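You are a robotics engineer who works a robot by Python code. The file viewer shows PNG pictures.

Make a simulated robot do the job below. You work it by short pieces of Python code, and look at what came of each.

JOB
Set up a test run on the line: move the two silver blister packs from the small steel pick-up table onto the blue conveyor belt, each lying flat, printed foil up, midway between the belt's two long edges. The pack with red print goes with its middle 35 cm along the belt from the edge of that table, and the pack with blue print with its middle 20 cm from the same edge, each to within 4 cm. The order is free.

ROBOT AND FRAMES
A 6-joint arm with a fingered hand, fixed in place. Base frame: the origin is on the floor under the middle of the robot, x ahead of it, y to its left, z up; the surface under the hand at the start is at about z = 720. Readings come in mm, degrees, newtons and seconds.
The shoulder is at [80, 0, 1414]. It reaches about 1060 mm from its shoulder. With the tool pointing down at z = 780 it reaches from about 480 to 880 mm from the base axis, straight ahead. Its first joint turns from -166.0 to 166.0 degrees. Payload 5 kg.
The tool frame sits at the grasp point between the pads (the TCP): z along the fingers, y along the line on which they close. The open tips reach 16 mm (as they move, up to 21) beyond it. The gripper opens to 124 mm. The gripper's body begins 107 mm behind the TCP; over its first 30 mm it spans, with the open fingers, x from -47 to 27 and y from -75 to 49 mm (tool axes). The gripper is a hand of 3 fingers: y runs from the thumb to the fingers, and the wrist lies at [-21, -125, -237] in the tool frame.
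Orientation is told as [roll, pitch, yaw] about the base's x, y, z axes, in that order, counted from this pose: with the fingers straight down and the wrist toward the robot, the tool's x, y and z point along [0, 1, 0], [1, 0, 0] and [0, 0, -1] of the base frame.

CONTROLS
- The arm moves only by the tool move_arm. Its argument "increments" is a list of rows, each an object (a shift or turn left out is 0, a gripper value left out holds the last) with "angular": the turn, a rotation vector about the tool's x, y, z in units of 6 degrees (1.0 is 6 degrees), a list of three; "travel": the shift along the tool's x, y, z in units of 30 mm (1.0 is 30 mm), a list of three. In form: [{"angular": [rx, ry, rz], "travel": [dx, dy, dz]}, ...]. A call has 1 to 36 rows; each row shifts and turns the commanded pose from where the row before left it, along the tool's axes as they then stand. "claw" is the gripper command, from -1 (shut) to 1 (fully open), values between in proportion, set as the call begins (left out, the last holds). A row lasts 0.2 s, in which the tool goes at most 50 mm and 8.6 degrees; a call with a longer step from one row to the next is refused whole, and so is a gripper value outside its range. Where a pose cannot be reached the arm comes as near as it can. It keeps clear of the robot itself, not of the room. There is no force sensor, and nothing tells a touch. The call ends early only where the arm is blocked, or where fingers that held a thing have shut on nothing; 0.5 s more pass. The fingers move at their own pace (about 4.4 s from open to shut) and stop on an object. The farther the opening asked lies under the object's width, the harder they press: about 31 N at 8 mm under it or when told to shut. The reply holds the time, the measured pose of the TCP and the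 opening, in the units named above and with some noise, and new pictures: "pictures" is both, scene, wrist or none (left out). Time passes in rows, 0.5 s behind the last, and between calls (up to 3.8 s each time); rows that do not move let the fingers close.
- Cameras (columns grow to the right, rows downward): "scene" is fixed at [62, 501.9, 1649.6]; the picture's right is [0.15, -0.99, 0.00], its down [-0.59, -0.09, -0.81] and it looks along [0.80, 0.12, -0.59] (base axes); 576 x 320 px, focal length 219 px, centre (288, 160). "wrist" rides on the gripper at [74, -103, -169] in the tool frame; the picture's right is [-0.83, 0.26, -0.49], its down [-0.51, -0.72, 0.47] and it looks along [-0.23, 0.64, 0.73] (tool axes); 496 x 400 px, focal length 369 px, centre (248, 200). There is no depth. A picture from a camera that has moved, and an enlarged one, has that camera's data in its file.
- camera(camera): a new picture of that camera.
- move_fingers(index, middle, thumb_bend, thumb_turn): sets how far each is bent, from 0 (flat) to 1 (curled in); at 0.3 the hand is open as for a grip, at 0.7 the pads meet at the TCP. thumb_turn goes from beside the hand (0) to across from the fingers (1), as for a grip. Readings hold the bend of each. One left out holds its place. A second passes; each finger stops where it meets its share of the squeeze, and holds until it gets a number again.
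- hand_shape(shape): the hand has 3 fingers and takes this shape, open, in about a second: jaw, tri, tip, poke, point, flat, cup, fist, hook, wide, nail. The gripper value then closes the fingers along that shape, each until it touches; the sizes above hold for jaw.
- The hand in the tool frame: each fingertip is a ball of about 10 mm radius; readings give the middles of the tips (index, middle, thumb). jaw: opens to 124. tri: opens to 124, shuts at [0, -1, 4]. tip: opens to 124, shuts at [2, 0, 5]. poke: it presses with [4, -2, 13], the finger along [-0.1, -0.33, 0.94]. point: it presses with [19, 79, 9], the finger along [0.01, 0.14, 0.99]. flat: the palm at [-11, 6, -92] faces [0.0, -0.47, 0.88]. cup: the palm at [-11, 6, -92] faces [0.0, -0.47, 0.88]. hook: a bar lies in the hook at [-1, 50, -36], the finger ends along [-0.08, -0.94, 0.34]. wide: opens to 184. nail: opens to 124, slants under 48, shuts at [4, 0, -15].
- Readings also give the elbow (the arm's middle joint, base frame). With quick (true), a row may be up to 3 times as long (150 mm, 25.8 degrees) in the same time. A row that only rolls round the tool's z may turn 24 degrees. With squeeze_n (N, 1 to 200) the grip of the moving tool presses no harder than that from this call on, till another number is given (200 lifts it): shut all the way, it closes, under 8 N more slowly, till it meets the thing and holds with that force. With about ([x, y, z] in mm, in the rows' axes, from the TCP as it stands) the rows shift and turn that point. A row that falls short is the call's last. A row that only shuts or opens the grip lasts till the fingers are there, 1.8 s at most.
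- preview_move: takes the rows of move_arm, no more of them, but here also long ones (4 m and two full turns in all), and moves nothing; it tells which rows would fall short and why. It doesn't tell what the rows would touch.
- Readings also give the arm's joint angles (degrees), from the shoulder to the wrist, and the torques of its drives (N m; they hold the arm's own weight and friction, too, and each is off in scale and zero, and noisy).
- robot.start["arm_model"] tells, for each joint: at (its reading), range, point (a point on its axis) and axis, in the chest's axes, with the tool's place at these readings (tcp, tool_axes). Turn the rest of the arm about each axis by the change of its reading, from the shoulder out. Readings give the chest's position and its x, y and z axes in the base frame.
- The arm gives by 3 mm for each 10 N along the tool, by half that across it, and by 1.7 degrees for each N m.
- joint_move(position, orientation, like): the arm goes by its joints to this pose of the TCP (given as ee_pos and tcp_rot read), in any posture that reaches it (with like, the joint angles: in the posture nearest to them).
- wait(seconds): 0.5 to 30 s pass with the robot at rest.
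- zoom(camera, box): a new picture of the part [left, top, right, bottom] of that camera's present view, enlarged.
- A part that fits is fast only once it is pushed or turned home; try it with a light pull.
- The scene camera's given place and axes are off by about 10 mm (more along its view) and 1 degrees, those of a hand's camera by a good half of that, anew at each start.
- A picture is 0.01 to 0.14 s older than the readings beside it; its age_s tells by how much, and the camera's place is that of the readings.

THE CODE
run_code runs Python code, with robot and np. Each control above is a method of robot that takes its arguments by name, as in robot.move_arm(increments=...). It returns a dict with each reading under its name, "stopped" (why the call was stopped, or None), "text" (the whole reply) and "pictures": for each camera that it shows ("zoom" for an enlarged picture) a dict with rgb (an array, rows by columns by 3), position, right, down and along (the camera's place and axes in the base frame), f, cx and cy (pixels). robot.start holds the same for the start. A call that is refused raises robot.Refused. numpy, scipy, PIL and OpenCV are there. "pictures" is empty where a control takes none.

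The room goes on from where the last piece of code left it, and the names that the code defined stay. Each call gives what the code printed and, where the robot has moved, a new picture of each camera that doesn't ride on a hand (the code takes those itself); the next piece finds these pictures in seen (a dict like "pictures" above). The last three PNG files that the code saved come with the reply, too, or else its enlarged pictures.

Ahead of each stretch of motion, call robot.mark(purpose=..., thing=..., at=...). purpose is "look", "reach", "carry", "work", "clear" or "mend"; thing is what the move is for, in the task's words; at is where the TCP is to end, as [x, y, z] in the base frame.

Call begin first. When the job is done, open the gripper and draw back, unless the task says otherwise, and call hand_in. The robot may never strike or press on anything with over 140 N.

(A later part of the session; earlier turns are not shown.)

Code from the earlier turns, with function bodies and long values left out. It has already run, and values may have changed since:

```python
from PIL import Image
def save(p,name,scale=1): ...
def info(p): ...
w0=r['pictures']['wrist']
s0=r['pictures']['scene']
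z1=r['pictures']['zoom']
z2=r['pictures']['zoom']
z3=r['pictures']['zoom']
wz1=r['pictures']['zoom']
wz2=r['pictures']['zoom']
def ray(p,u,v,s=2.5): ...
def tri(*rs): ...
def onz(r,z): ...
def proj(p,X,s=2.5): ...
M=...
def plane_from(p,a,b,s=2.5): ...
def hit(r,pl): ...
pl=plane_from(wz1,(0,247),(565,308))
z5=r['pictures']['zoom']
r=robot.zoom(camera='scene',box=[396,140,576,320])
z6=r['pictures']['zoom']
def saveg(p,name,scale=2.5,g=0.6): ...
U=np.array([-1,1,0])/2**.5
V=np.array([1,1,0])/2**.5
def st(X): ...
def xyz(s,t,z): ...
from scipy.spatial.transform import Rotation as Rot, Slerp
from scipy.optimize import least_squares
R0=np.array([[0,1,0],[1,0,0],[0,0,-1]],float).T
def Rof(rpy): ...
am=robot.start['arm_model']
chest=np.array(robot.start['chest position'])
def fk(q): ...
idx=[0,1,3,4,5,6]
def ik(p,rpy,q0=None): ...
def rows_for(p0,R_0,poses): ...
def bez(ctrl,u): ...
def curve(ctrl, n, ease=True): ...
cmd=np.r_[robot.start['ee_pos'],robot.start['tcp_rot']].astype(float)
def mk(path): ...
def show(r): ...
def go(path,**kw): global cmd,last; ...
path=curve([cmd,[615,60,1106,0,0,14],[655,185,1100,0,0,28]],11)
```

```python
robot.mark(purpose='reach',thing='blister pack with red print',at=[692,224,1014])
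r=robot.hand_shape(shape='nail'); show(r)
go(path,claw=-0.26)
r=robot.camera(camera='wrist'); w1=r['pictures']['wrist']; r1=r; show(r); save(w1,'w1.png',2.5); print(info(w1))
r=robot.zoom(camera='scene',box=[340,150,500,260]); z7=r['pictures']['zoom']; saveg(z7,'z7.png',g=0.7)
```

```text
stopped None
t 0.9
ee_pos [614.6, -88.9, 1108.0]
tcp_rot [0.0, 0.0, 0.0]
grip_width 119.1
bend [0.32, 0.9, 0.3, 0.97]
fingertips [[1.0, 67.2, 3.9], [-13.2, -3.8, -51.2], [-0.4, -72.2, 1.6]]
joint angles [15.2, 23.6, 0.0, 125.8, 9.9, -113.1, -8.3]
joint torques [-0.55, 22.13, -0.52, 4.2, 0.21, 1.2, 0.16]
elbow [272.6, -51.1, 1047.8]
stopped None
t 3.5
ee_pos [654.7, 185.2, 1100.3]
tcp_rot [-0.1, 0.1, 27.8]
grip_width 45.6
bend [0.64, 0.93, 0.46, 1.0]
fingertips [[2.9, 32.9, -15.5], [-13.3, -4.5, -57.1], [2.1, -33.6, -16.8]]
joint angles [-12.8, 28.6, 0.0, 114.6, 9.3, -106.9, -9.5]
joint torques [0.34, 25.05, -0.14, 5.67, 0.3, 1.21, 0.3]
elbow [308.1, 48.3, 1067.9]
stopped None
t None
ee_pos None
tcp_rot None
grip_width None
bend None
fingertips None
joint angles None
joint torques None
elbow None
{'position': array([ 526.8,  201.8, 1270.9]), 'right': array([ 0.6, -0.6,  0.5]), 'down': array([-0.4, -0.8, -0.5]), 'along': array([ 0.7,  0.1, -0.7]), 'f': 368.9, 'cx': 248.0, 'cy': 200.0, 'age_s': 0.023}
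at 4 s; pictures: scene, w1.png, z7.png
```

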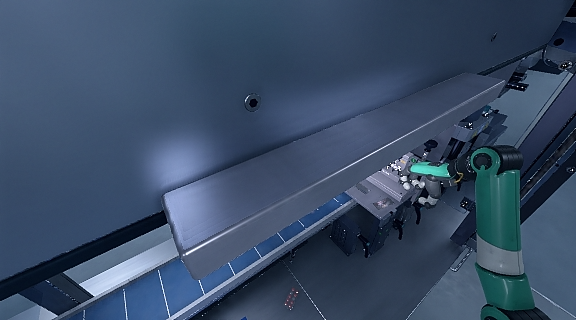

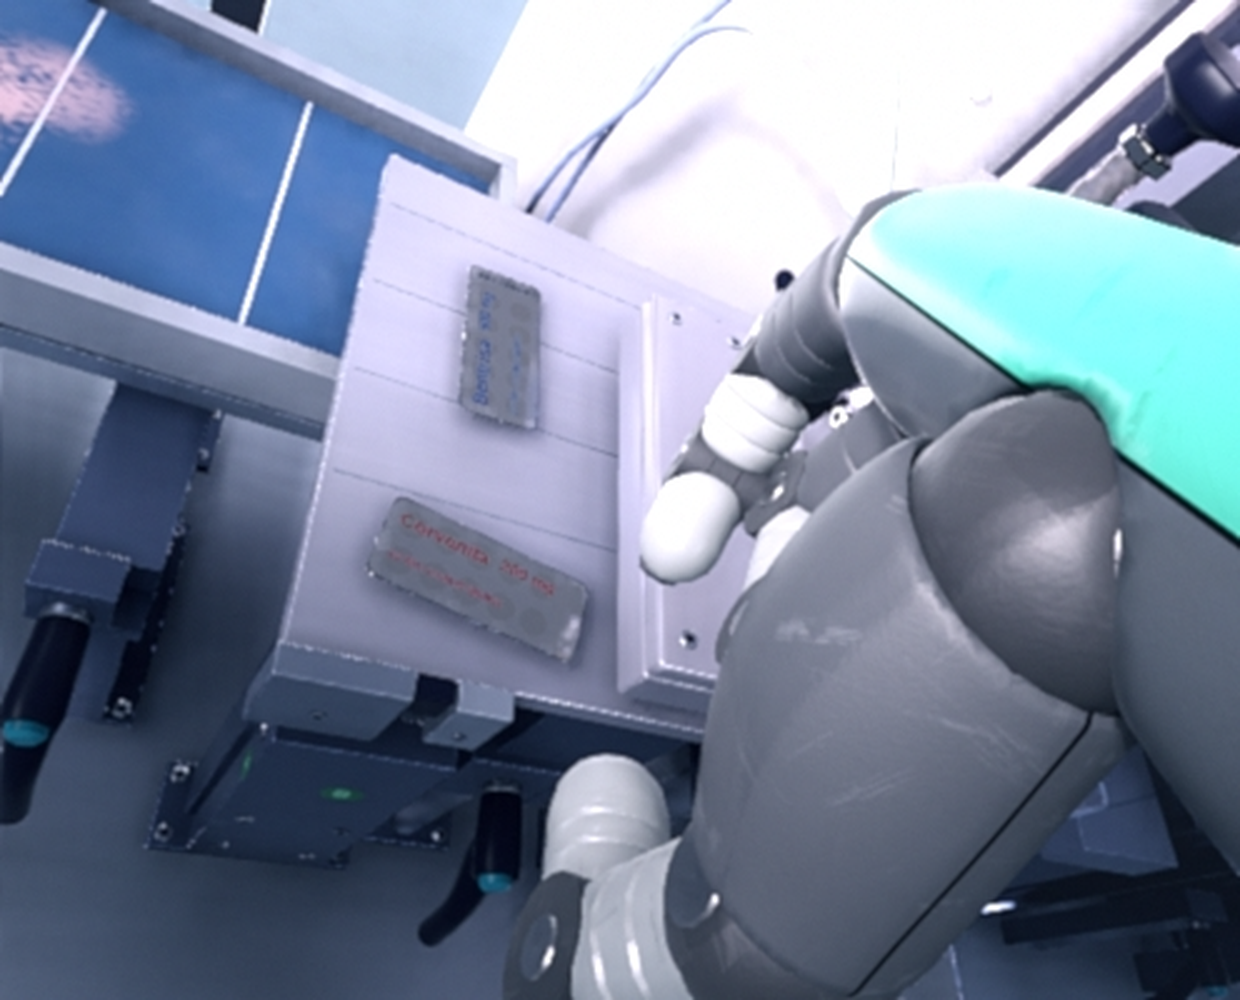

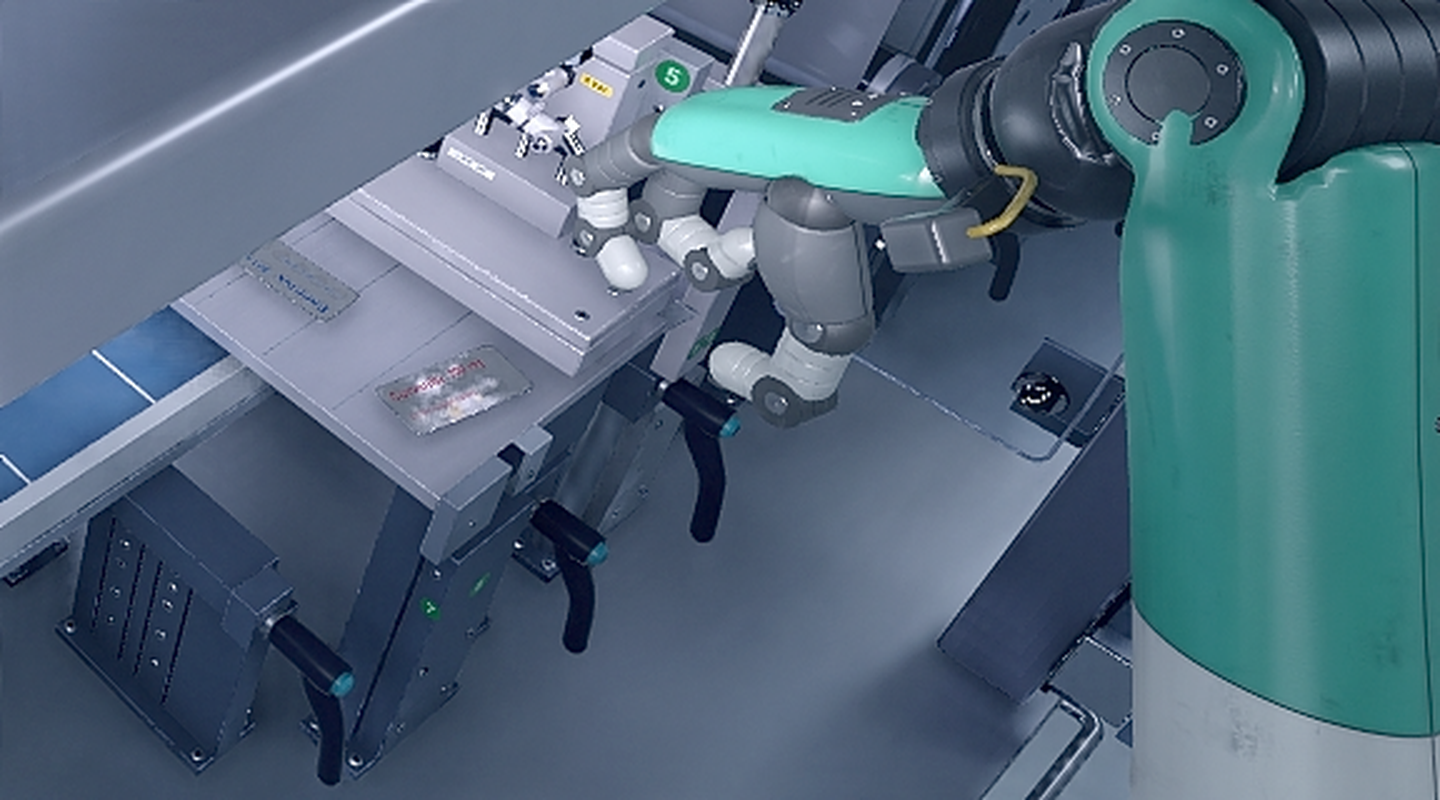

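```python
rd1=last
r=robot.zoom(camera='wrist',box=[100,180,290,330]); a1=r['pictures']['zoom']; save(a1,'a1.png',2.5)
r=robot.zoom(camera='wrist',box=[140,50,310,190]); a2=r['pictures']['zoom']; save(a2,'a2.png',2.5)
r=robot.zoom(camera='wrist',box=[0,200,230,390]); a3=r['pictures']['zoom']; saveg(a3,'a3.png',2.5,0.7)
```

```text
at 4 s; pictures: a1.png, a2.png, a3.png
```

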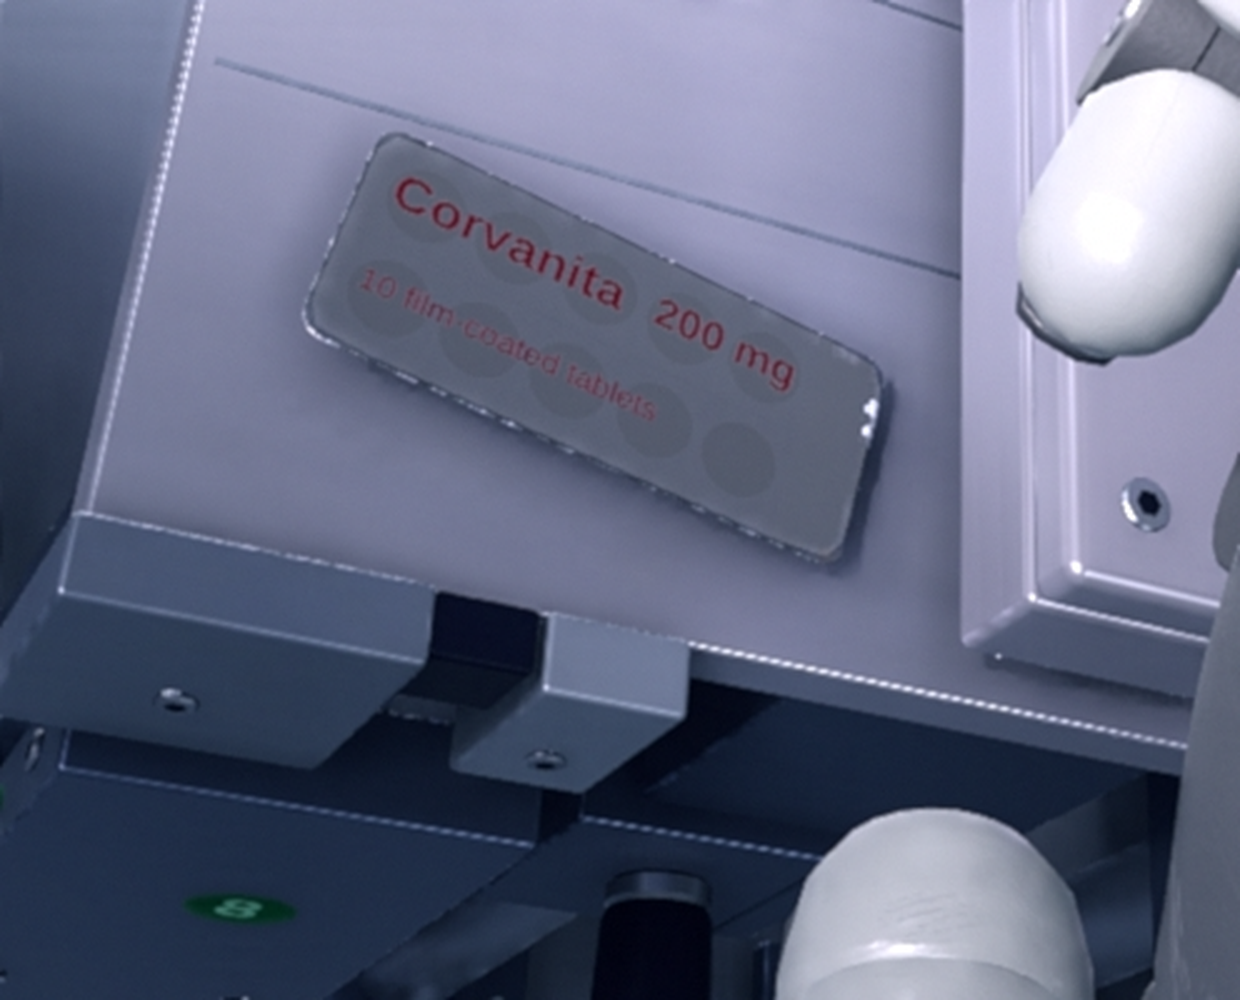

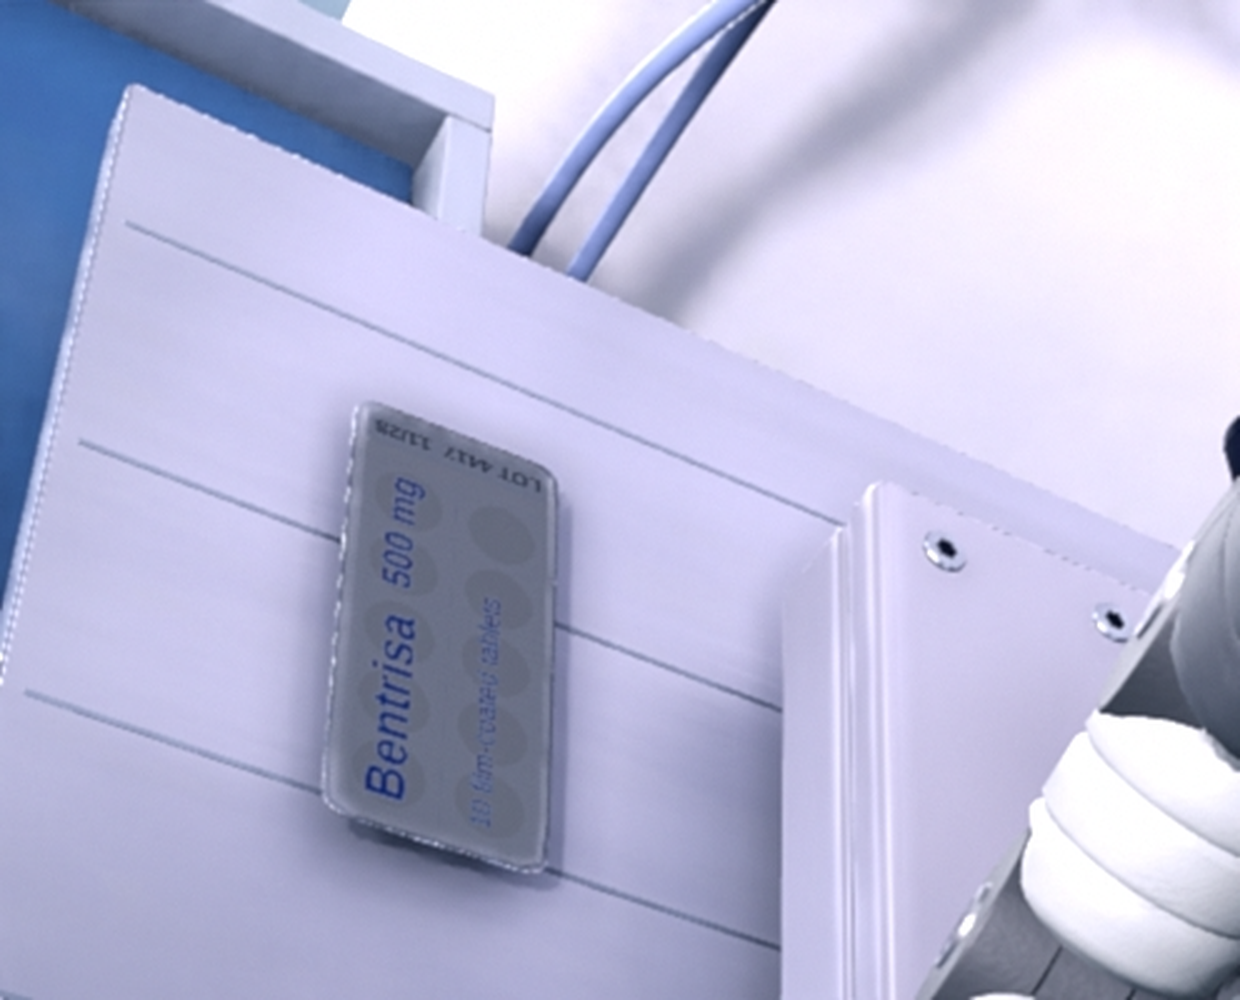

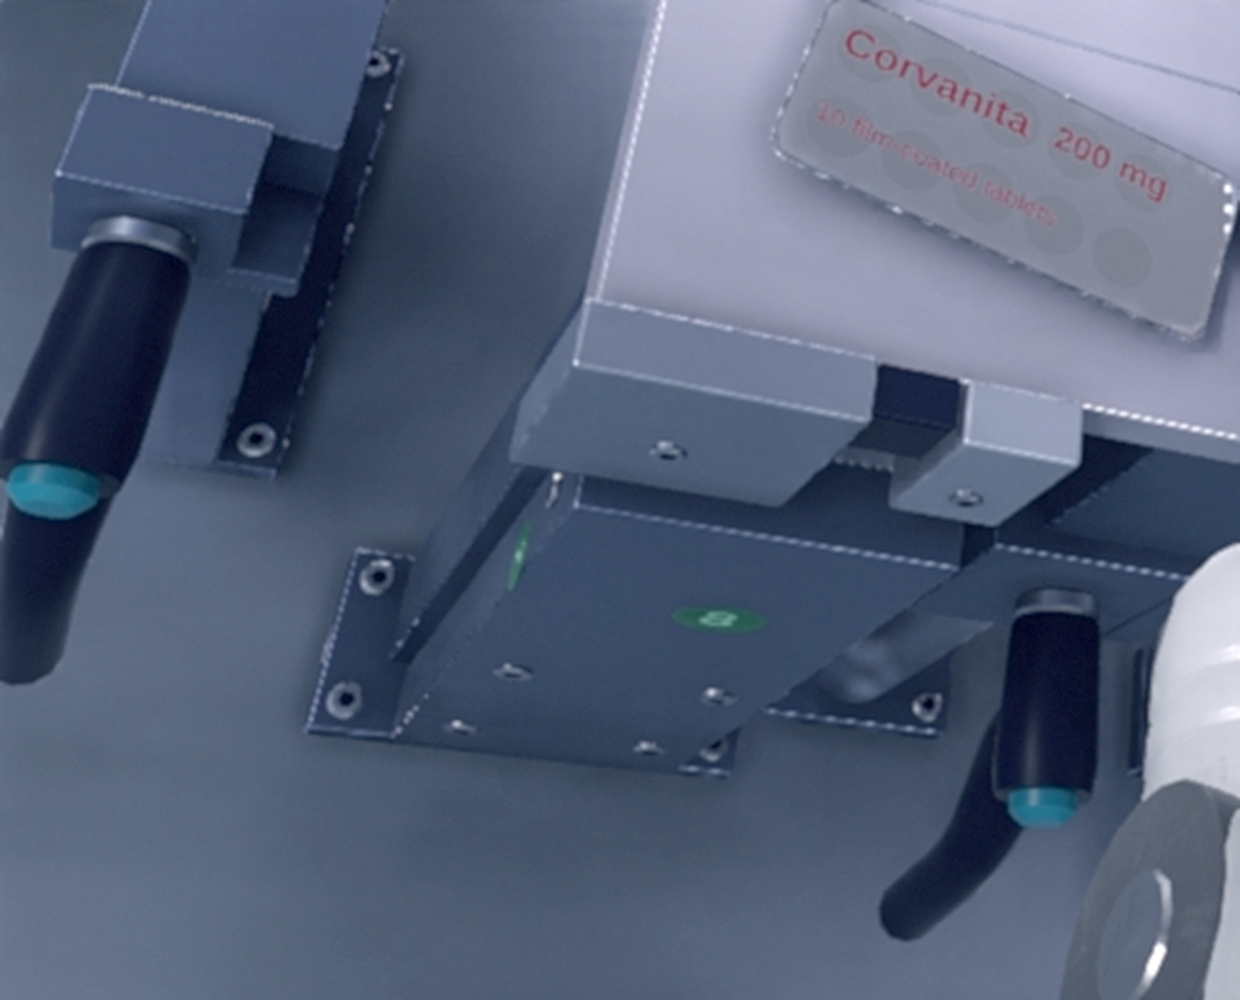

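```python
r=robot.zoom(camera='scene',box=[390,170,450,212]); z8=r['pictures']['zoom']; saveg(z8,'z8.png',g=0.8)
r=robot.zoom(camera='scene',box=[360,190,420,228]); z9=r['pictures']['zoom']; saveg(z9,'z9.png',g=0.8)
r=robot.zoom(camera='scene',box=[325,210,415,262]); z10=r['pictures']['zoom']; saveg(z10,'z10.png',g=0.6)
```

```text
at 4 s; pictures: z8.png, z9.png, z10.png
```

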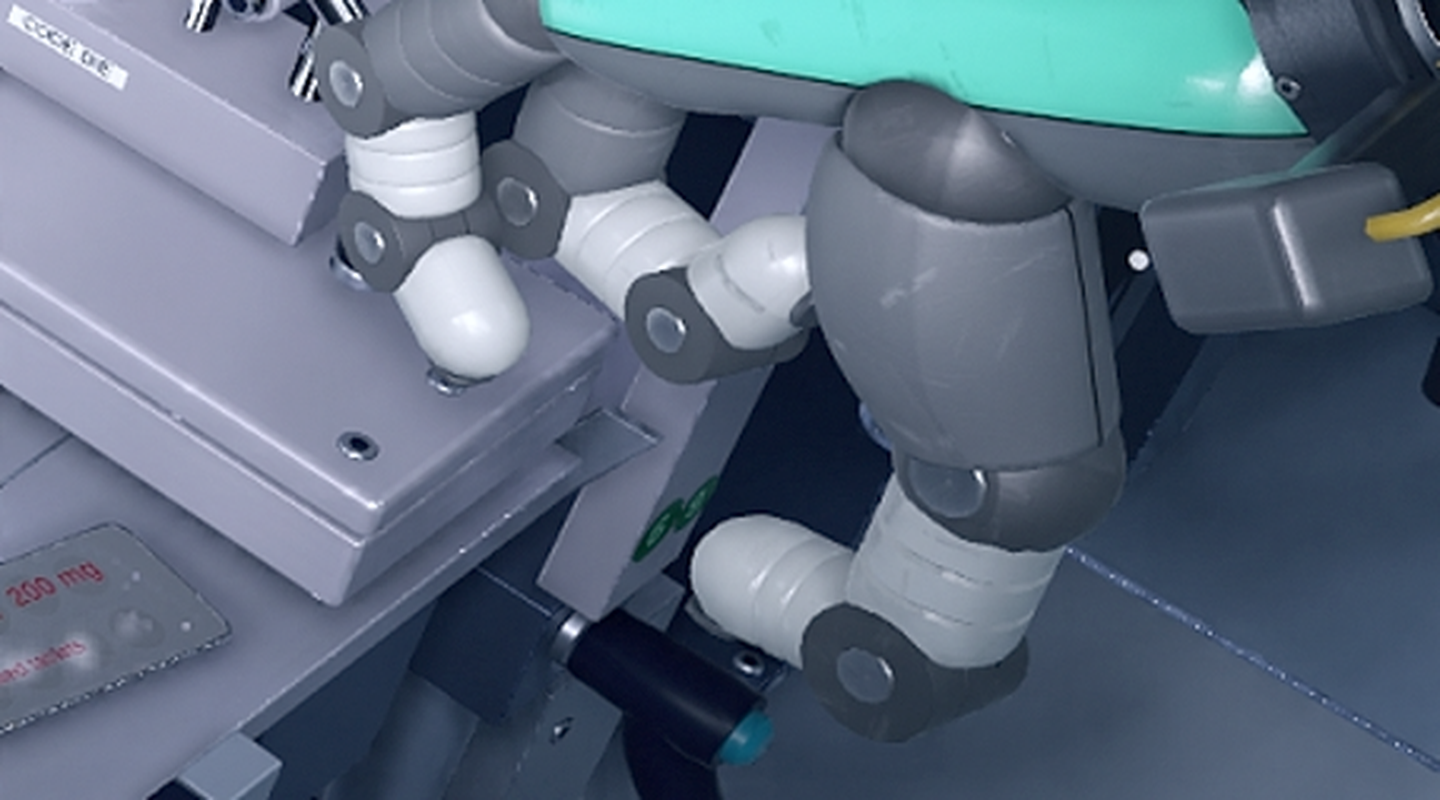

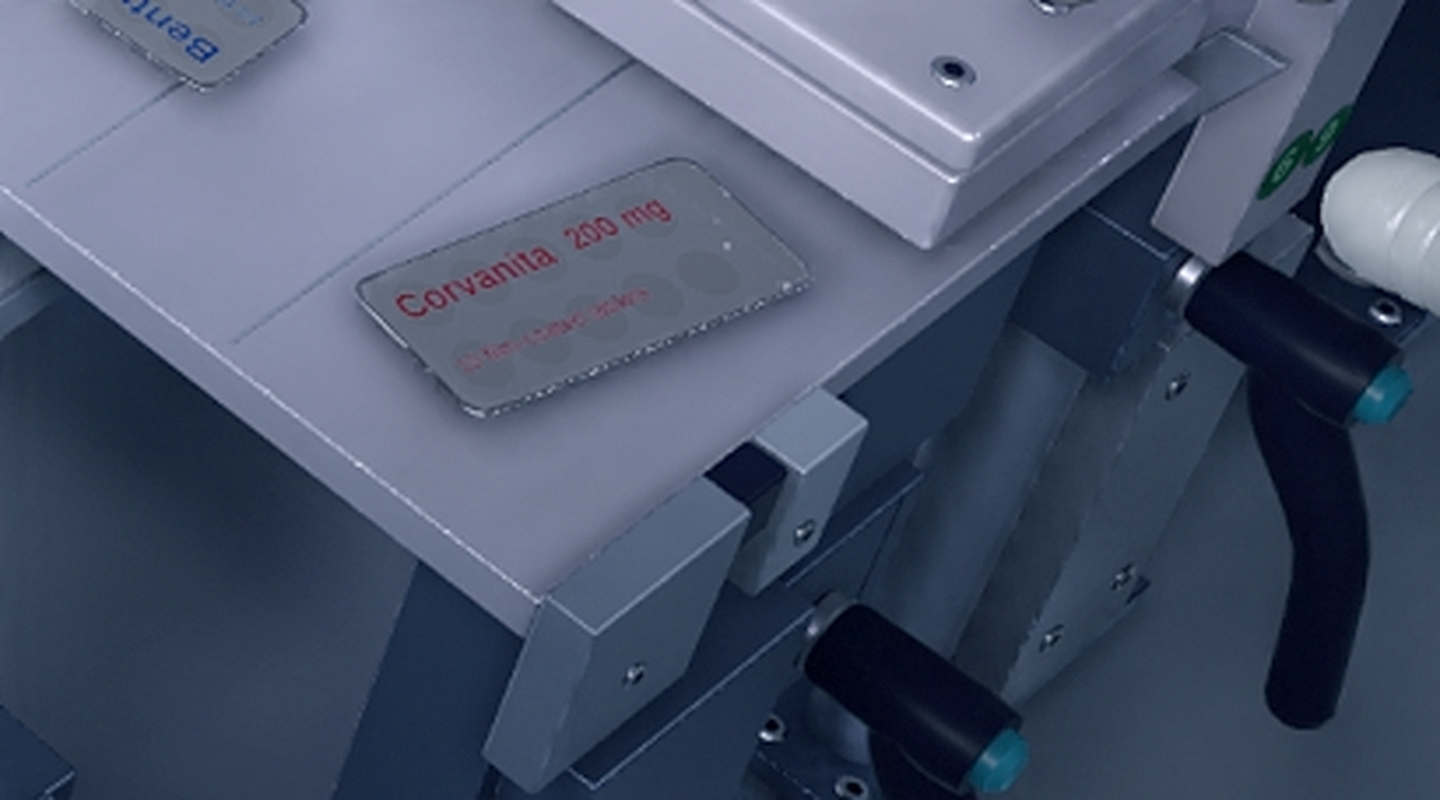

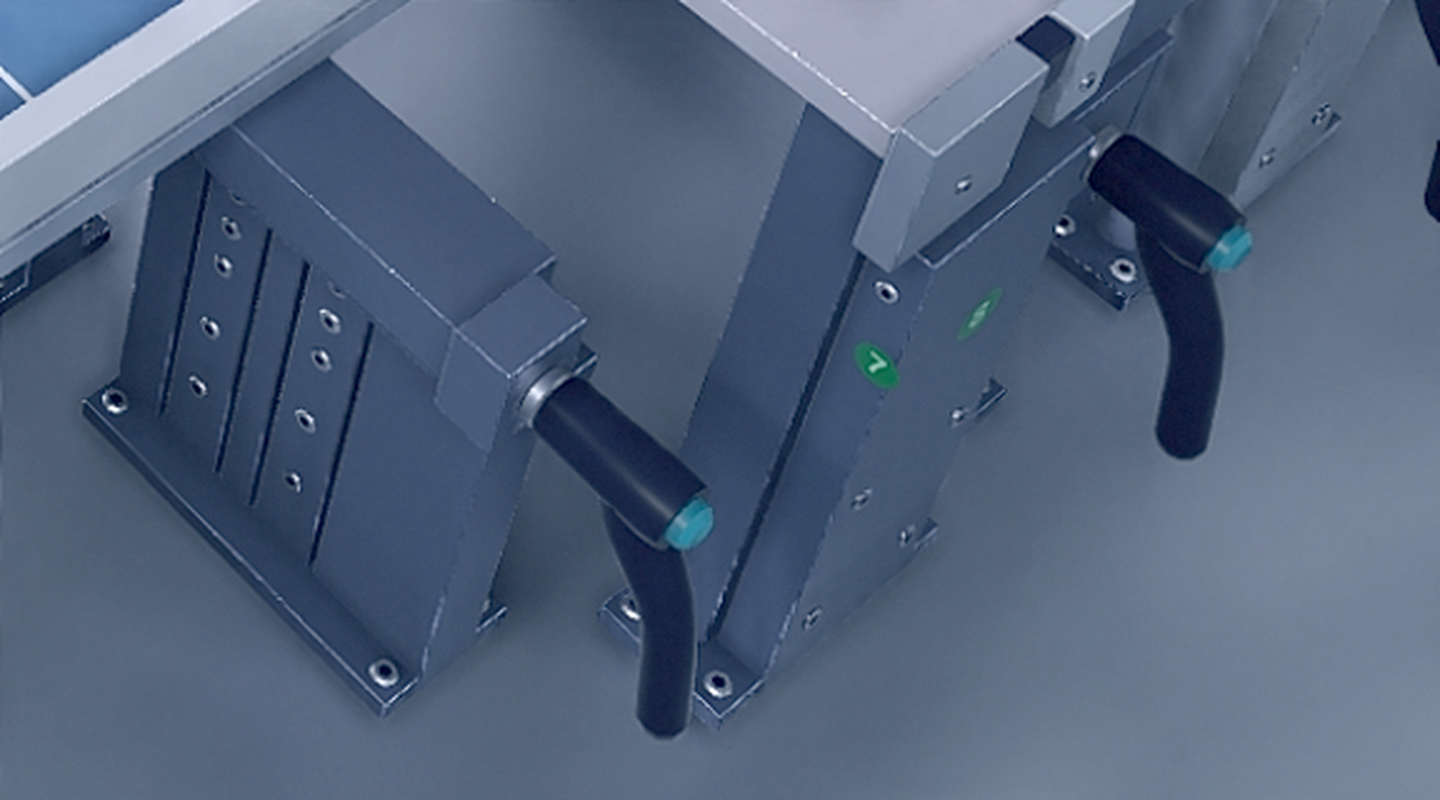

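```python
def camframe(p): return np.array([p['right'],p['down'],p['along']],float).T
def kind(p): return 'scene' if np.linalg.norm(np.array(p['position'])-s0['position'])<2 else 'wrist'
views=[np.array(w0['position']),np.array(w1['position'])]
def vid(p): return int(np.argmin([np.linalg.norm(np.array(p['position'])-v) for v in views]))
OBS={n:[a,b] for n,a,b in M if n not in('levertip','teal','topcorner','colbottom')}
OBS.update({
'g1':[(z9,232,342),(a1,216,61)],'g2':[(z9,26,185),(a2,26,692)],'g3':[(z1,273,317),(a2,79,441)],
'screwA':[(z9,954,71),(z8,357,445),(a1,1148,503)],'tpc':[(z9,972,138),(a1,1076,568)],'p2c':[(z9,953,180),(a1,1032,598)],
'b1l':[(z9,595,634),(a1,63,591)],'b1r':[(z9,748,513),(a1,425,661)],'b2l':[(z9,803,471),(a1,547,688)],'b2r':[(z9,866,423),(a1,685,714)],
'b1s':[(z9,633,675),(a1,176,701)],'b2s':[(z9,804,533),(a1,546,761)],'st8':[(z10,980,314),(a3,718,619)],
'foot1':[(z10,718,682),(a3,344,699)],'foot2':[(z10,632,607),(a3,378,576)],
'sa':[(z10,862,498),(a3,512,671)],'sb':[(z10,958,415),(a3,718,695)],'sc':[(z10,812,618),(a3,460,727)],'sd':[(z10,907,536),(a3,648,748)],
'bolt3':[(wz2,507,742),(a3,928,705)],
'lb1':[(z10,508,375),(a3,58,175)],'lb2':[(z10,585,320),(a3,245,211)],'lb3':[(z10,456,329),(a3,91,88)],'lb4':[(z10,535,275),(a3,272,126)],
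'red1':[(z9,350,283),(a1,385,125)],'red2':[(z9,686,150),(a1,892,360)],'red3':[(z9,820,283),(a1,835,570)],'red4':[(z9,478,424),(a1,297,325)],
'blue1':[(z9,203,97),(a2,319,810)],'blue2':[(z9,314,15),(a2,545,877)],
})
def tipw(rd,i): return np.array(rd['ee_pos'])+Rof(rd['tcp_rot'])@np.array(rd['fingertips'][i])
KNOWN=[(tipw(rd1,0),(z8,478,327),1.0),(tipw(rd1,0),(a1,1117,258),1.0),(tipw(rd1,2),(z8,745,568),1.5),(tipw(rd1,2),(a1,935,950),1.5)]
SAMEZ=[['g1','g2','g3'],['bolt1','bolt2','bolt3'],['screw','screwA'],['lb1','lb2','lb3','lb4'],['red1','red2','red3','red4','blue1','blue2'],['sa','sb'],['sc','sd']]
VERT=[['sa','sc'],['sb','sd']]
def corr(p,par):
    d=par[:6] if kind(p)=='scene' else par[6:12]+par[12+6*vid(p):18+6*vid(p)]
    F=camframe(p); q=dict(p); q['position']=np.array(p['position'])+F@d[:3]
    F2=F@Rot.from_rotvec(np.radians(d[3:])).as_matrix(); q['right'],q['down'],q['along']=F2.T
    return q
def ba(verbose=True):
    global par,PT
    names=list(OBS); npar=12+6*len(views)
    X0=np.array([tri(*[ray(*o) for o in OBS[n]])[0] for n in names])
    def res(x):
        pr=x[:npar]; X=x[npar:].reshape(-1,3); cache={}
        def C(p):
            if id(p) not in cache: cache[id(p)]=corr(p,pr)
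            return cache[id(p)]
        def e(o,P):
            c=C(o[0]); dep=(P-c['position'])@c['along']
            return (proj(c,P)-np.array(o[1:3]))/2.5/c['f']*dep
        out=[pr[:6]/[8,8,14,.8,.8,.8],pr[6:12]/[4.5,4.5,7,.5,.5,.5],(pr[12:].reshape(-1,6)/[.4,.4,.4,.08,.08,.08]).ravel()]
        D=dict(zip(names,X))
        for n in names:
            for o in OBS[n]: out.append(e(o,D[n])/(0.5 if kind(o[0])=='scene' else 0.35))
        for P,o,sg in KNOWN: out.append(e(o,P)/sg)
        for g in SAMEZ:
            z=np.array([D[n][2] for n in g]); out.append((z-z.mean())/0.3)
        for a,b in VERT: out.append((D[a]-D[b])[:2]/0.4)
        return np.concatenate(out)
    s=least_squares(res,np.r_[np.zeros(npar),X0.ravel()],loss='soft_l1',f_scale=2)
    par=s.x[:npar]; PT=dict(zip(names,s.x[npar:].reshape(-1,3)))
    sd=np.sqrt(np.diag(np.linalg.inv(s.jac.T@s.jac)))
    print('rms',np.sqrt(np.mean(s.fun**2)),'max',abs(s.fun).max()); 
    with np.printoptions(precision=2): print(par.reshape(-1,6)); print(sd[:12])
    if verbose:
        for i,n in enumerate(names):
            if verbose is True or n in verbose: print(n,PT[n],st(PT[n]),sd[npar+3*i:npar+3*i+3])
    for P,o,sg in KNOWN: print('tip',proj(corr(o[0],par),P),o[1:])
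ba()
print('cam dot',proj(corr(z8,par),w1['position']),proj(corr(z8,par),corr(w1,par)['position']))
```

```text
rms 12.143984678036237 max 135.45441957064116
[[ -1.54 -21.54  12.92  -1.32  -1.27   0.43]
 [  1.    -1.77   3.55   0.04  -0.07   0.33]
 [ -0.05  -0.38  -0.22   0.03  -0.89   0.05]
 [  0.06   0.36   0.23  -0.02   0.67  -0.04]]
[5.64 4.44 7.73 0.31 0.38 0.31 1.83 1.38 3.04 0.29 0.41 0.3 ]
screw [ 766.4  158.1 1023.5] [-430.1  653.8 1023.5] [4.3 1.9 4.1]
6 [784.7  92.8 967.6] [-489.3  620.5  967.6] [5.1 2.4 4.9]
9 [795.6  81.1 966.3] [-505.2  619.9  966.3] [5.3 2.5 5. ]
pointer [783.  102.6 996.9] [-481.1  626.2  996.9] [4.8 2.2 4.5]
bolt1 [800.5 132.4 756.8] [-472.4  659.6  756.8] [7.  3.1 8.9]
bolt2 [786.  117.7 756.8] [-472.6  639.   756.8] [6.8 3.2 8.9]
scr3 [837.2  52.2 778.6] [-555.1  628.9  778.6] [7.9 3.9 8.9]
scr4 [819.3  72.7 776.6] [-527.9  630.7  776.6] [7.4 3.6 8.8]
g1 [700.5 304.9 977.3] [-279.7  710.9  977.3] [3.5 1.5 4.3]
g2 [735.6 339.4 977.3] [-280.1  760.1  977.3] [3.9 1.9 4.3]
g3 [770.4 373.7 977.3] [-280.5  809.   977.3] [4.3 2.3 4.3]
screwA [ 746.1  178.2 1023.1] [-401.5  653.6 1023.1] [4.1 1.5 4.1]
tpc [ 734.5  176.7 1017.2] [-394.4  644.3 1017.2] [3.9 1.4 4.1]
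p2c [ 735.   176.5 1005.1] [-395.   644.5 1005.1] [4.  1.5 4.3]
b1l [638.5 251.3 981.8] [-273.7  629.2  981.8] [2.9 1.1 4.3]
b1r [670.3 219.4 981.1] [-318.9  629.1  981.1] [3.2 1.1 4.3]
b2l [682.1 207.3 980.4] [-335.7  628.9  980.4] [3.3 1.2 4.3]
b2r [696.4 193.3 979.4] [-355.7  629.1  979.4] [3.5 1.3 4.4]
b1s [652.3 235.8 954.5] [-294.5  628.   954.5] [3.1 1.1 4.6]
b2s [687.8 199.8 956.8] [-345.   627.6  956.8] [3.5 1.3 4.6]
st8 [669.3 211.1 881.6] [-324.   622.5  881.6] [3.5 1.4 5.5]
foot1 [638.6 252.9 740.6] [-272.7  630.3  740.6] [3.9 1.6 7.4]
foot2 [660.5 273.6 737.3] [-273.6  660.5  737.3] [4.1 1.7 7.5]
sa [650.7 229.9 819.8] [-297.5  622.7  819.8] [3.7 1.5 6.4]
sb [681.6 199.1 819.8] [-341.1  622.8  819.8] [4.  1.7 6.4]
sc [650.7 230.  759.6] [-297.5  622.8  759.6] [3.8 1.6 7. ]
sd [681.5 199.1 759.5] [-341.1  622.6  759.5] [4.  1.7 7.1]
bolt3 [776.6 135.7 756.6] [-453.2  645.1  756.6] [7.1 3.9 8.9]
lb1 [615.1 340.  905. ] [-194.6  675.4  905. ] [3.2 1.5 5.1]
lb2 [635.7 319.3 904.9] [-223.7  675.3  904.9] [3.3 1.4 5.1]
lb3 [627.2 352.1 905. ] [-194.5  692.5  905. ] [3.3 1.7 5.1]
lb4 [647.7 331.3 905. ] [-223.8  692.3  905. ] [3.4 1.6 5.1]
red1 [712.3 283.6 983.5] [-303.2  704.2  983.5] [3.6 1.4 4.2]
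red2 [758.  214.6 983.4] [-384.2  687.7  983.4] [4.  1.4 4.2]
red3 [726.8 195.8 983.3] [-375.5  652.4  983.3] [3.7 1.4 4.2]
red4 [682.6 264.8 983.4] [-295.4  670.   983.4] [3.3 1.2 4.2]
blue1 [758.9 304.3 983.2] [-321.4  751.8  983.2] [4.  1.7 4.2]
blue2 [784.7 280.2 983.3] [-356.7  753.   983.3] [4.3 1.7 4.2]
tip [454.  325.7] (478, 327)
tip [1142.4  259.8] (1117, 258)
tip [745.3 581.7] (745, 568)
tip [969.8 960.8] (935, 950)
cam dot [1147.8  313.3] [1124.9  301.1]
at 4 s; pictures: none, as the robot has not moved
```

```python
del OBS['bolt3']; SAMEZ[1]=['bolt1','bolt2']
ba()
print('cam dot',proj(corr(z8,par),w1['position']),proj(corr(z8,par),corr(w1,par)['position']))
for n in ['bolt1','bolt2']: print(n,proj(corr(a3,par),PT[n]))
```

```text
rms 0.4630071326463911 max 1.811775451220094
[[-10.49  -7.59   6.22  -0.5   -1.11  -0.13]
 [  3.03   1.45   5.99   0.63   0.53   0.08]
 [  0.07  -0.05  -0.02  -0.     0.01  -0.01]
 [ -0.04   0.06   0.04   0.01   0.     0.01]]
[5.98 3.86 5.68 0.27 0.37 0.19 1.5  1.3  2.82 0.29 0.35 0.19]
screw [ 780.2  153.6 1014.6] [-443.1  660.3 1014.6] [3.2 1.6 3.2]
6 [802.2  85.6 956.1] [-506.7  627.7  956.1] [3.6 1.9 3.7]
9 [813.8  73.5 954.8] [-523.5  627.4  954.8] [3.7 2.  3.8]
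pointer [799.3  96.2 986.7] [-497.2  633.3  986.7] [3.4 1.9 3.5]
bolt1 [824.2 122.9 735.5] [-495.8  669.7  735.5] [5.  2.5 6.1]
bolt2 [809.  107.7 735.5] [-495.9  648.2  735.5] [4.9 2.4 6.1]
scr3 [863.7  39.8 757.2] [-582.6  638.9  757.2] [5.5 2.9 6.3]
scr4 [844.5  61.2 755.3] [-553.9  640.5  755.3] [5.2 2.7 6.1]
g1 [705.3 306.1 972.8] [-282.3  715.1  972.8] [3.1 1.2 3.6]
g2 [740.8 341.4 972.8] [-282.4  765.2  972.8] [3.5 1.4 3.6]
g3 [776.  376.5 972.9] [-282.5  815.   972.9] [3.8 1.7 3.6]
screwA [ 756.7  176.4 1014.6] [-410.3  659.8 1014.6] [3.2 1.4 3.2]
tpc [ 740.6  176.1 1013.1] [-399.1  648.2 1013.1] [3.3 1.3 3.5]
p2c [ 740.9  176.  1001.2] [-399.5  648.4 1001.2] [3.3 1.3 3.6]
b1l [643.5 251.4 975.3] [-277.2  632.8  975.3] [2.6 0.9 3.5]
b1r [675.9 219.1 975.4] [-323.   632.8  975.4] [2.8 1.  3.5]
b2l [687.8 206.9 975. ] [-340.   632.6  975. ] [2.9 1.1 3.6]
b2r [702.1 192.8 974.5] [-360.1  632.8  974.5] [3.  1.2 3.6]
b1s [657.4 235.7 948.6] [-298.2  631.5  948.6] [2.8 1.  3.8]
b2s [693.3 199.4 952. ] [-349.2  631.2  952. ] [3.  1.2 3.8]
st8 [674.3 211.  877.2] [-327.7  626.   877.2] [3.2 1.2 4.6]
foot1 [643.4 253.2 737.3] [-275.9  634.   737.3] [3.6 1.5 6.3]
foot2 [665.2 274.2 734.5] [-276.4  664.3  734.5] [3.8 1.6 6.4]
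sa [655.4 230.1 816.2] [-300.7  626.2  816.2] [3.4 1.4 5.4]
sb [686.8 199.3 816.2] [-344.7  626.6  816.2] [3.6 1.5 5.4]
sc [655.5 230.2 756.9] [-300.7  626.3  756.9] [3.5 1.4 5.9]
sd [686.6 199.3 756.9] [-344.6  626.5  756.9] [3.7 1.6 5.9]
lb1 [619.  341.2 899. ] [-196.4  679.   899. ] [2.9 1.4 4.2]
lb2 [640.1 320.4 898.9] [-226.   679.2  898.9] [3.  1.3 4.2]
lb3 [631.1 353.6 899. ] [-196.2  696.3  899. ] [3.  1.4 4.2]
lb4 [652.1 332.6 899. ] [-225.9  696.3  899. ] [3.1 1.4 4.2]
red1 [717.5 284.5 979. ] [-306.1  708.5  979. ] [3.1 1.1 3.5]
red2 [764.4 214.9 979.1] [-388.6  692.4  979.1] [3.4 1.3 3.5]
red3 [732.8 195.6 978.9] [-379.8  656.4  978.9] [3.1 1.2 3.5]
red4 [687.4 265.3 978.9] [-298.5  673.7  978.9] [2.9 1.  3.5]
blue1 [764.7 305.9 978.9] [-324.5  757.1  978.9] [3.6 1.3 3.5]
blue2 [791.3 281.6 979. ] [-360.4  758.6  979. ] [3.7 1.4 3.5]
tip [468.1 326.2] (478, 327)
tip [1125.   255.5] (1117, 258)
tip [758.2 577.6] (745, 568)
tip [942.4 960.1] (935, 950)
cam dot [1164.9  288.2] [1157.7  282.9]
bolt1 [1170.   669.4]
bolt2 [1167.3  745.1]
at 4 s; pictures: none, as the robot has not moved
```

```python
ca=corr(a1,par)
pc=(onz(ray(ca,600,289),979)+onz(ray(ca,565,382),979))/2
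rc=np.mean([PT['red%d'%i] for i in (1,2,3,4)],axis=0); print(pc,rc)
yaw=33.6; g=0.5*pc+0.5*rc
tcp=g-Rof([0,0,yaw])@np.array([2.7,-0.35,0]); print(tcp)
path=curve([cmd,[tcp[0]-5,tcp[1]-4,1075,0,0,yaw],[tcp[0],tcp[1],1005,0,0,yaw]],7)
rd2=go(path,claw=-0.24)
r=robot.camera(camera='wrist'); w2=r['pictures']['wrist']; save(w2,'w2.png',2.5)
r=robot.zoom(camera='wrist',box=[150,200,340,350]); b1=r['pictures']['zoom']; save(b1,'b1.png',2.5)
r=robot.zoom(camera='scene',box=[355,180,415,218]); z11=r['pictures']['zoom']; saveg(z11,'z11.png',g=0.8)
```

```text
[722.7 243.9 979. ] [725.5 240.1 979. ]
[725.9 239.9 979. ]
stopped None
t 5.4
ee_pos [724.3, 239.0, 1006.1]
tcp_rot [0.1, 0.2, 33.3]
grip_width 47.6
bend [0.64, 0.93, 0.45, 1.0]
fingertips [[2.9, 32.9, -15.5], [-13.3, -4.5, -57.1], [2.1, -33.6, -16.8]]
joint angles [-15.4, 30.4, 0.0, 92.8, 10.7, -87.7, -15.0]
joint torques [0.1, 28.09, -0.52, 5.95, 0.41, 1.12, 0.25]
elbow [314.0, 63.8, 1076.6]
at 5 s; pictures: scene, w2.png, b1.png, z11.png
```

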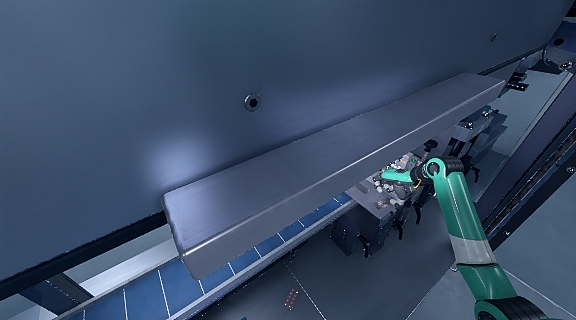

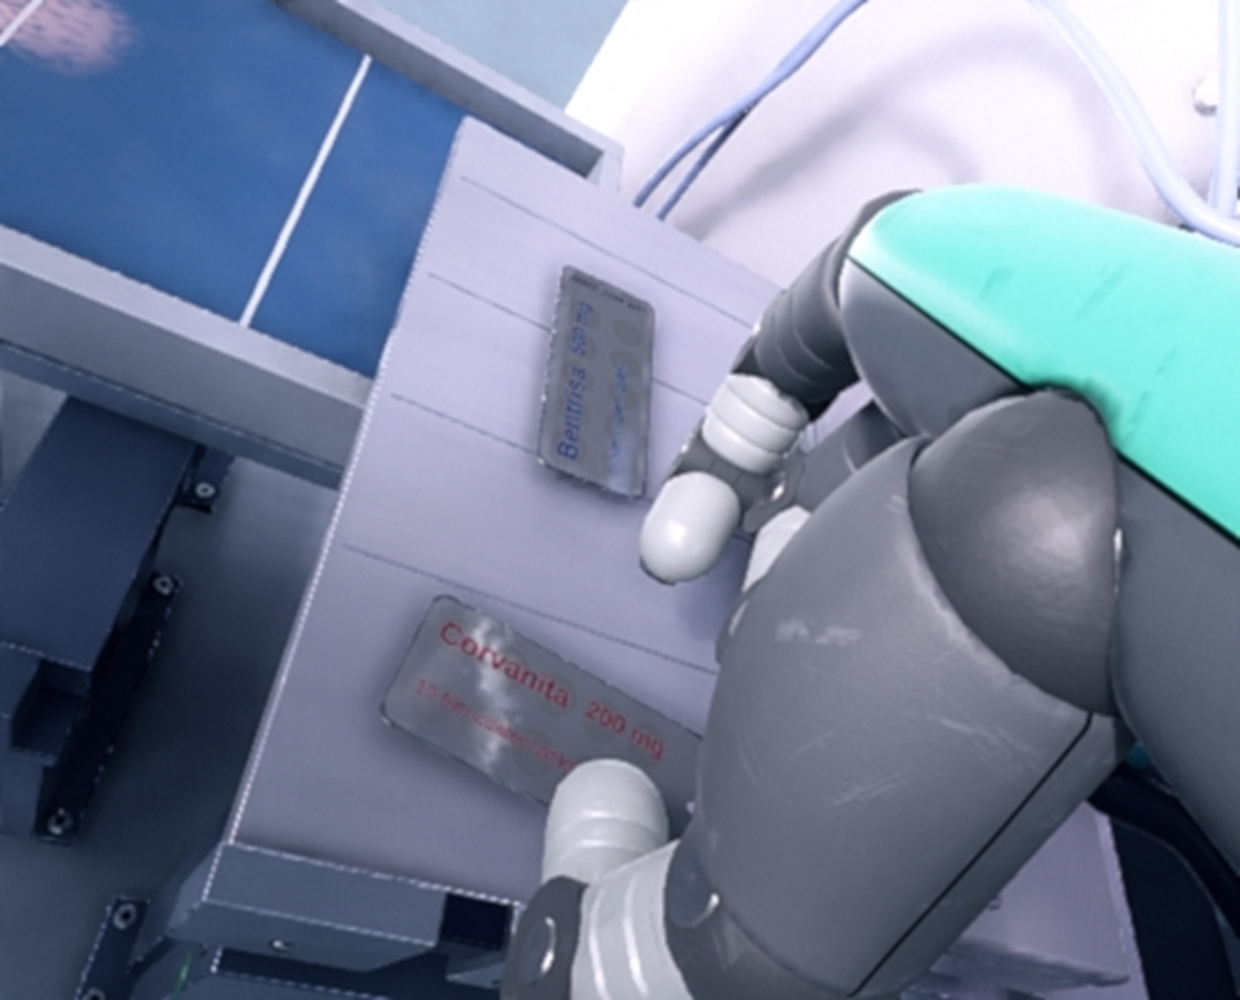

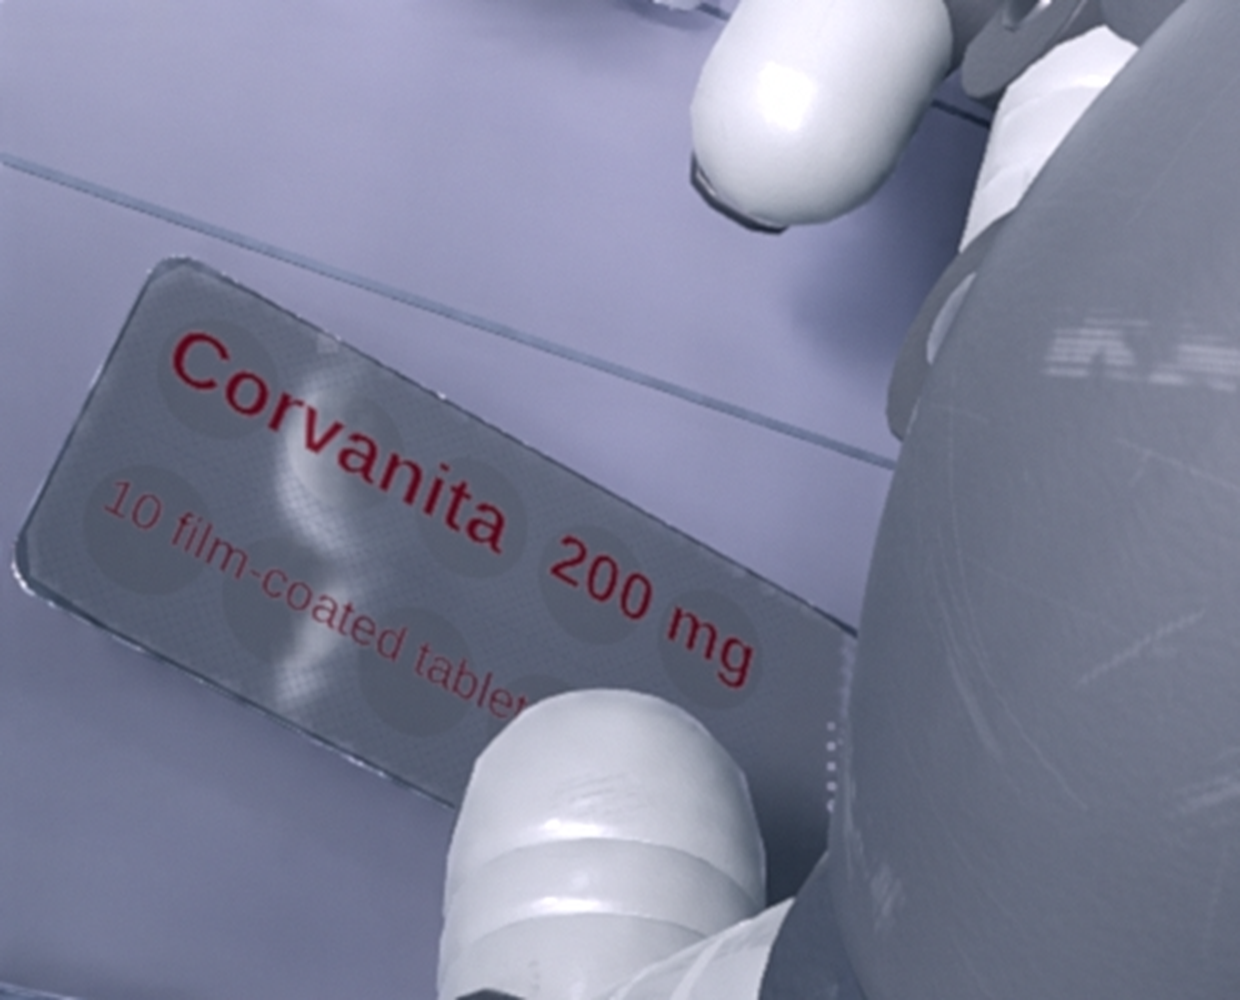

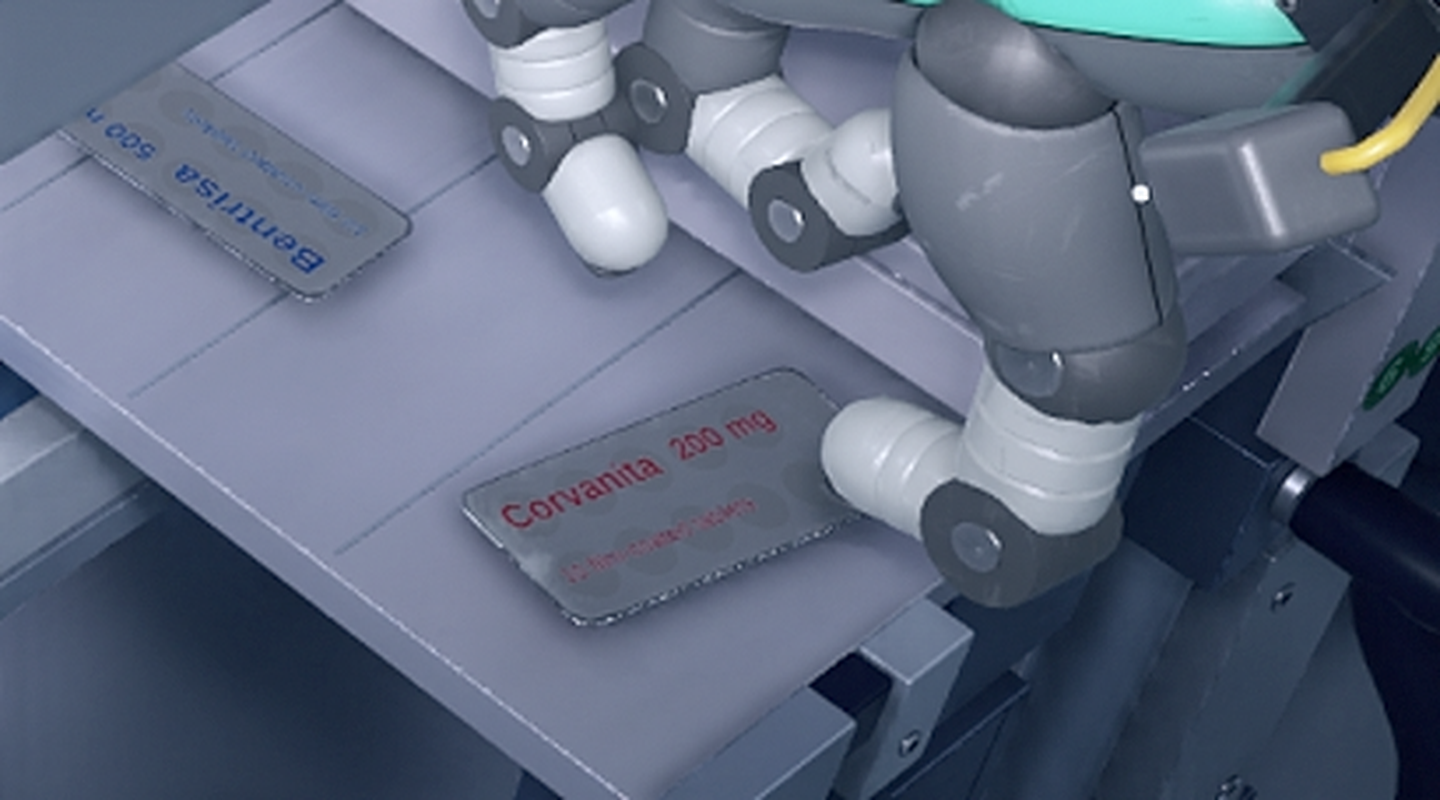

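```python
r=robot.zoom(camera='wrist',box=[100,10,300,171]); b2=r['pictures']['zoom']; save(b2,'b2.png',2.5)
r=robot.zoom(camera='wrist',box=[80,110,280,271]); b3=r['pictures']['zoom']; save(b3,'b3.png',2.5)
r=robot.zoom(camera='wrist',box=[0,239,200,400]); b4=r['pictures']['zoom']; saveg(b4,'b4.png',2.5,0.7)
Rc_tool=Rof(robot.start['tcp_rot']).T@camframe(w0); pc_tool=Rof(robot.start['tcp_rot']).T@(w0['position']-np.array(robot.start['ee_pos']))
def tcp_from(p):
    R=camframe(p)@Rc_tool.T; return p['position']-R@pc_tool, Rot.from_matrix(R@R0.T).as_euler('xyz',degrees=True)
for p in [w1,a1,a3,w2,b1,b4]: print(p['position'],*tcp_from(p))
print(r['text'])
```

```text
[ 526.8  201.8 1270.9] [ 654.2  185.4 1101.5] [-0.2  0.1 27.8]
[ 526.8  201.8 1270.9] [ 654.2  185.4 1101.5] [-0.2  0.1 27.8]
[ 526.8  201.8 1270.9] [ 654.2  185.4 1101.5] [-0.2  0.1 27.8]
[ 598.5  243.8 1175.1] [ 726.8  240.  1005.6] [-0.1  0.  33.3]
[ 598.5  243.8 1175.1] [ 726.8  240.  1005.6] [-0.1  0.  33.3]
[ 598.5  243.8 1175.1] [ 726.8  240.  1005.6] [-0.1  0.  33.3]
2.48 times; it has an f, cx and cy of its own
at 5 s; pictures: b2.png, b3.png, b4.png
```

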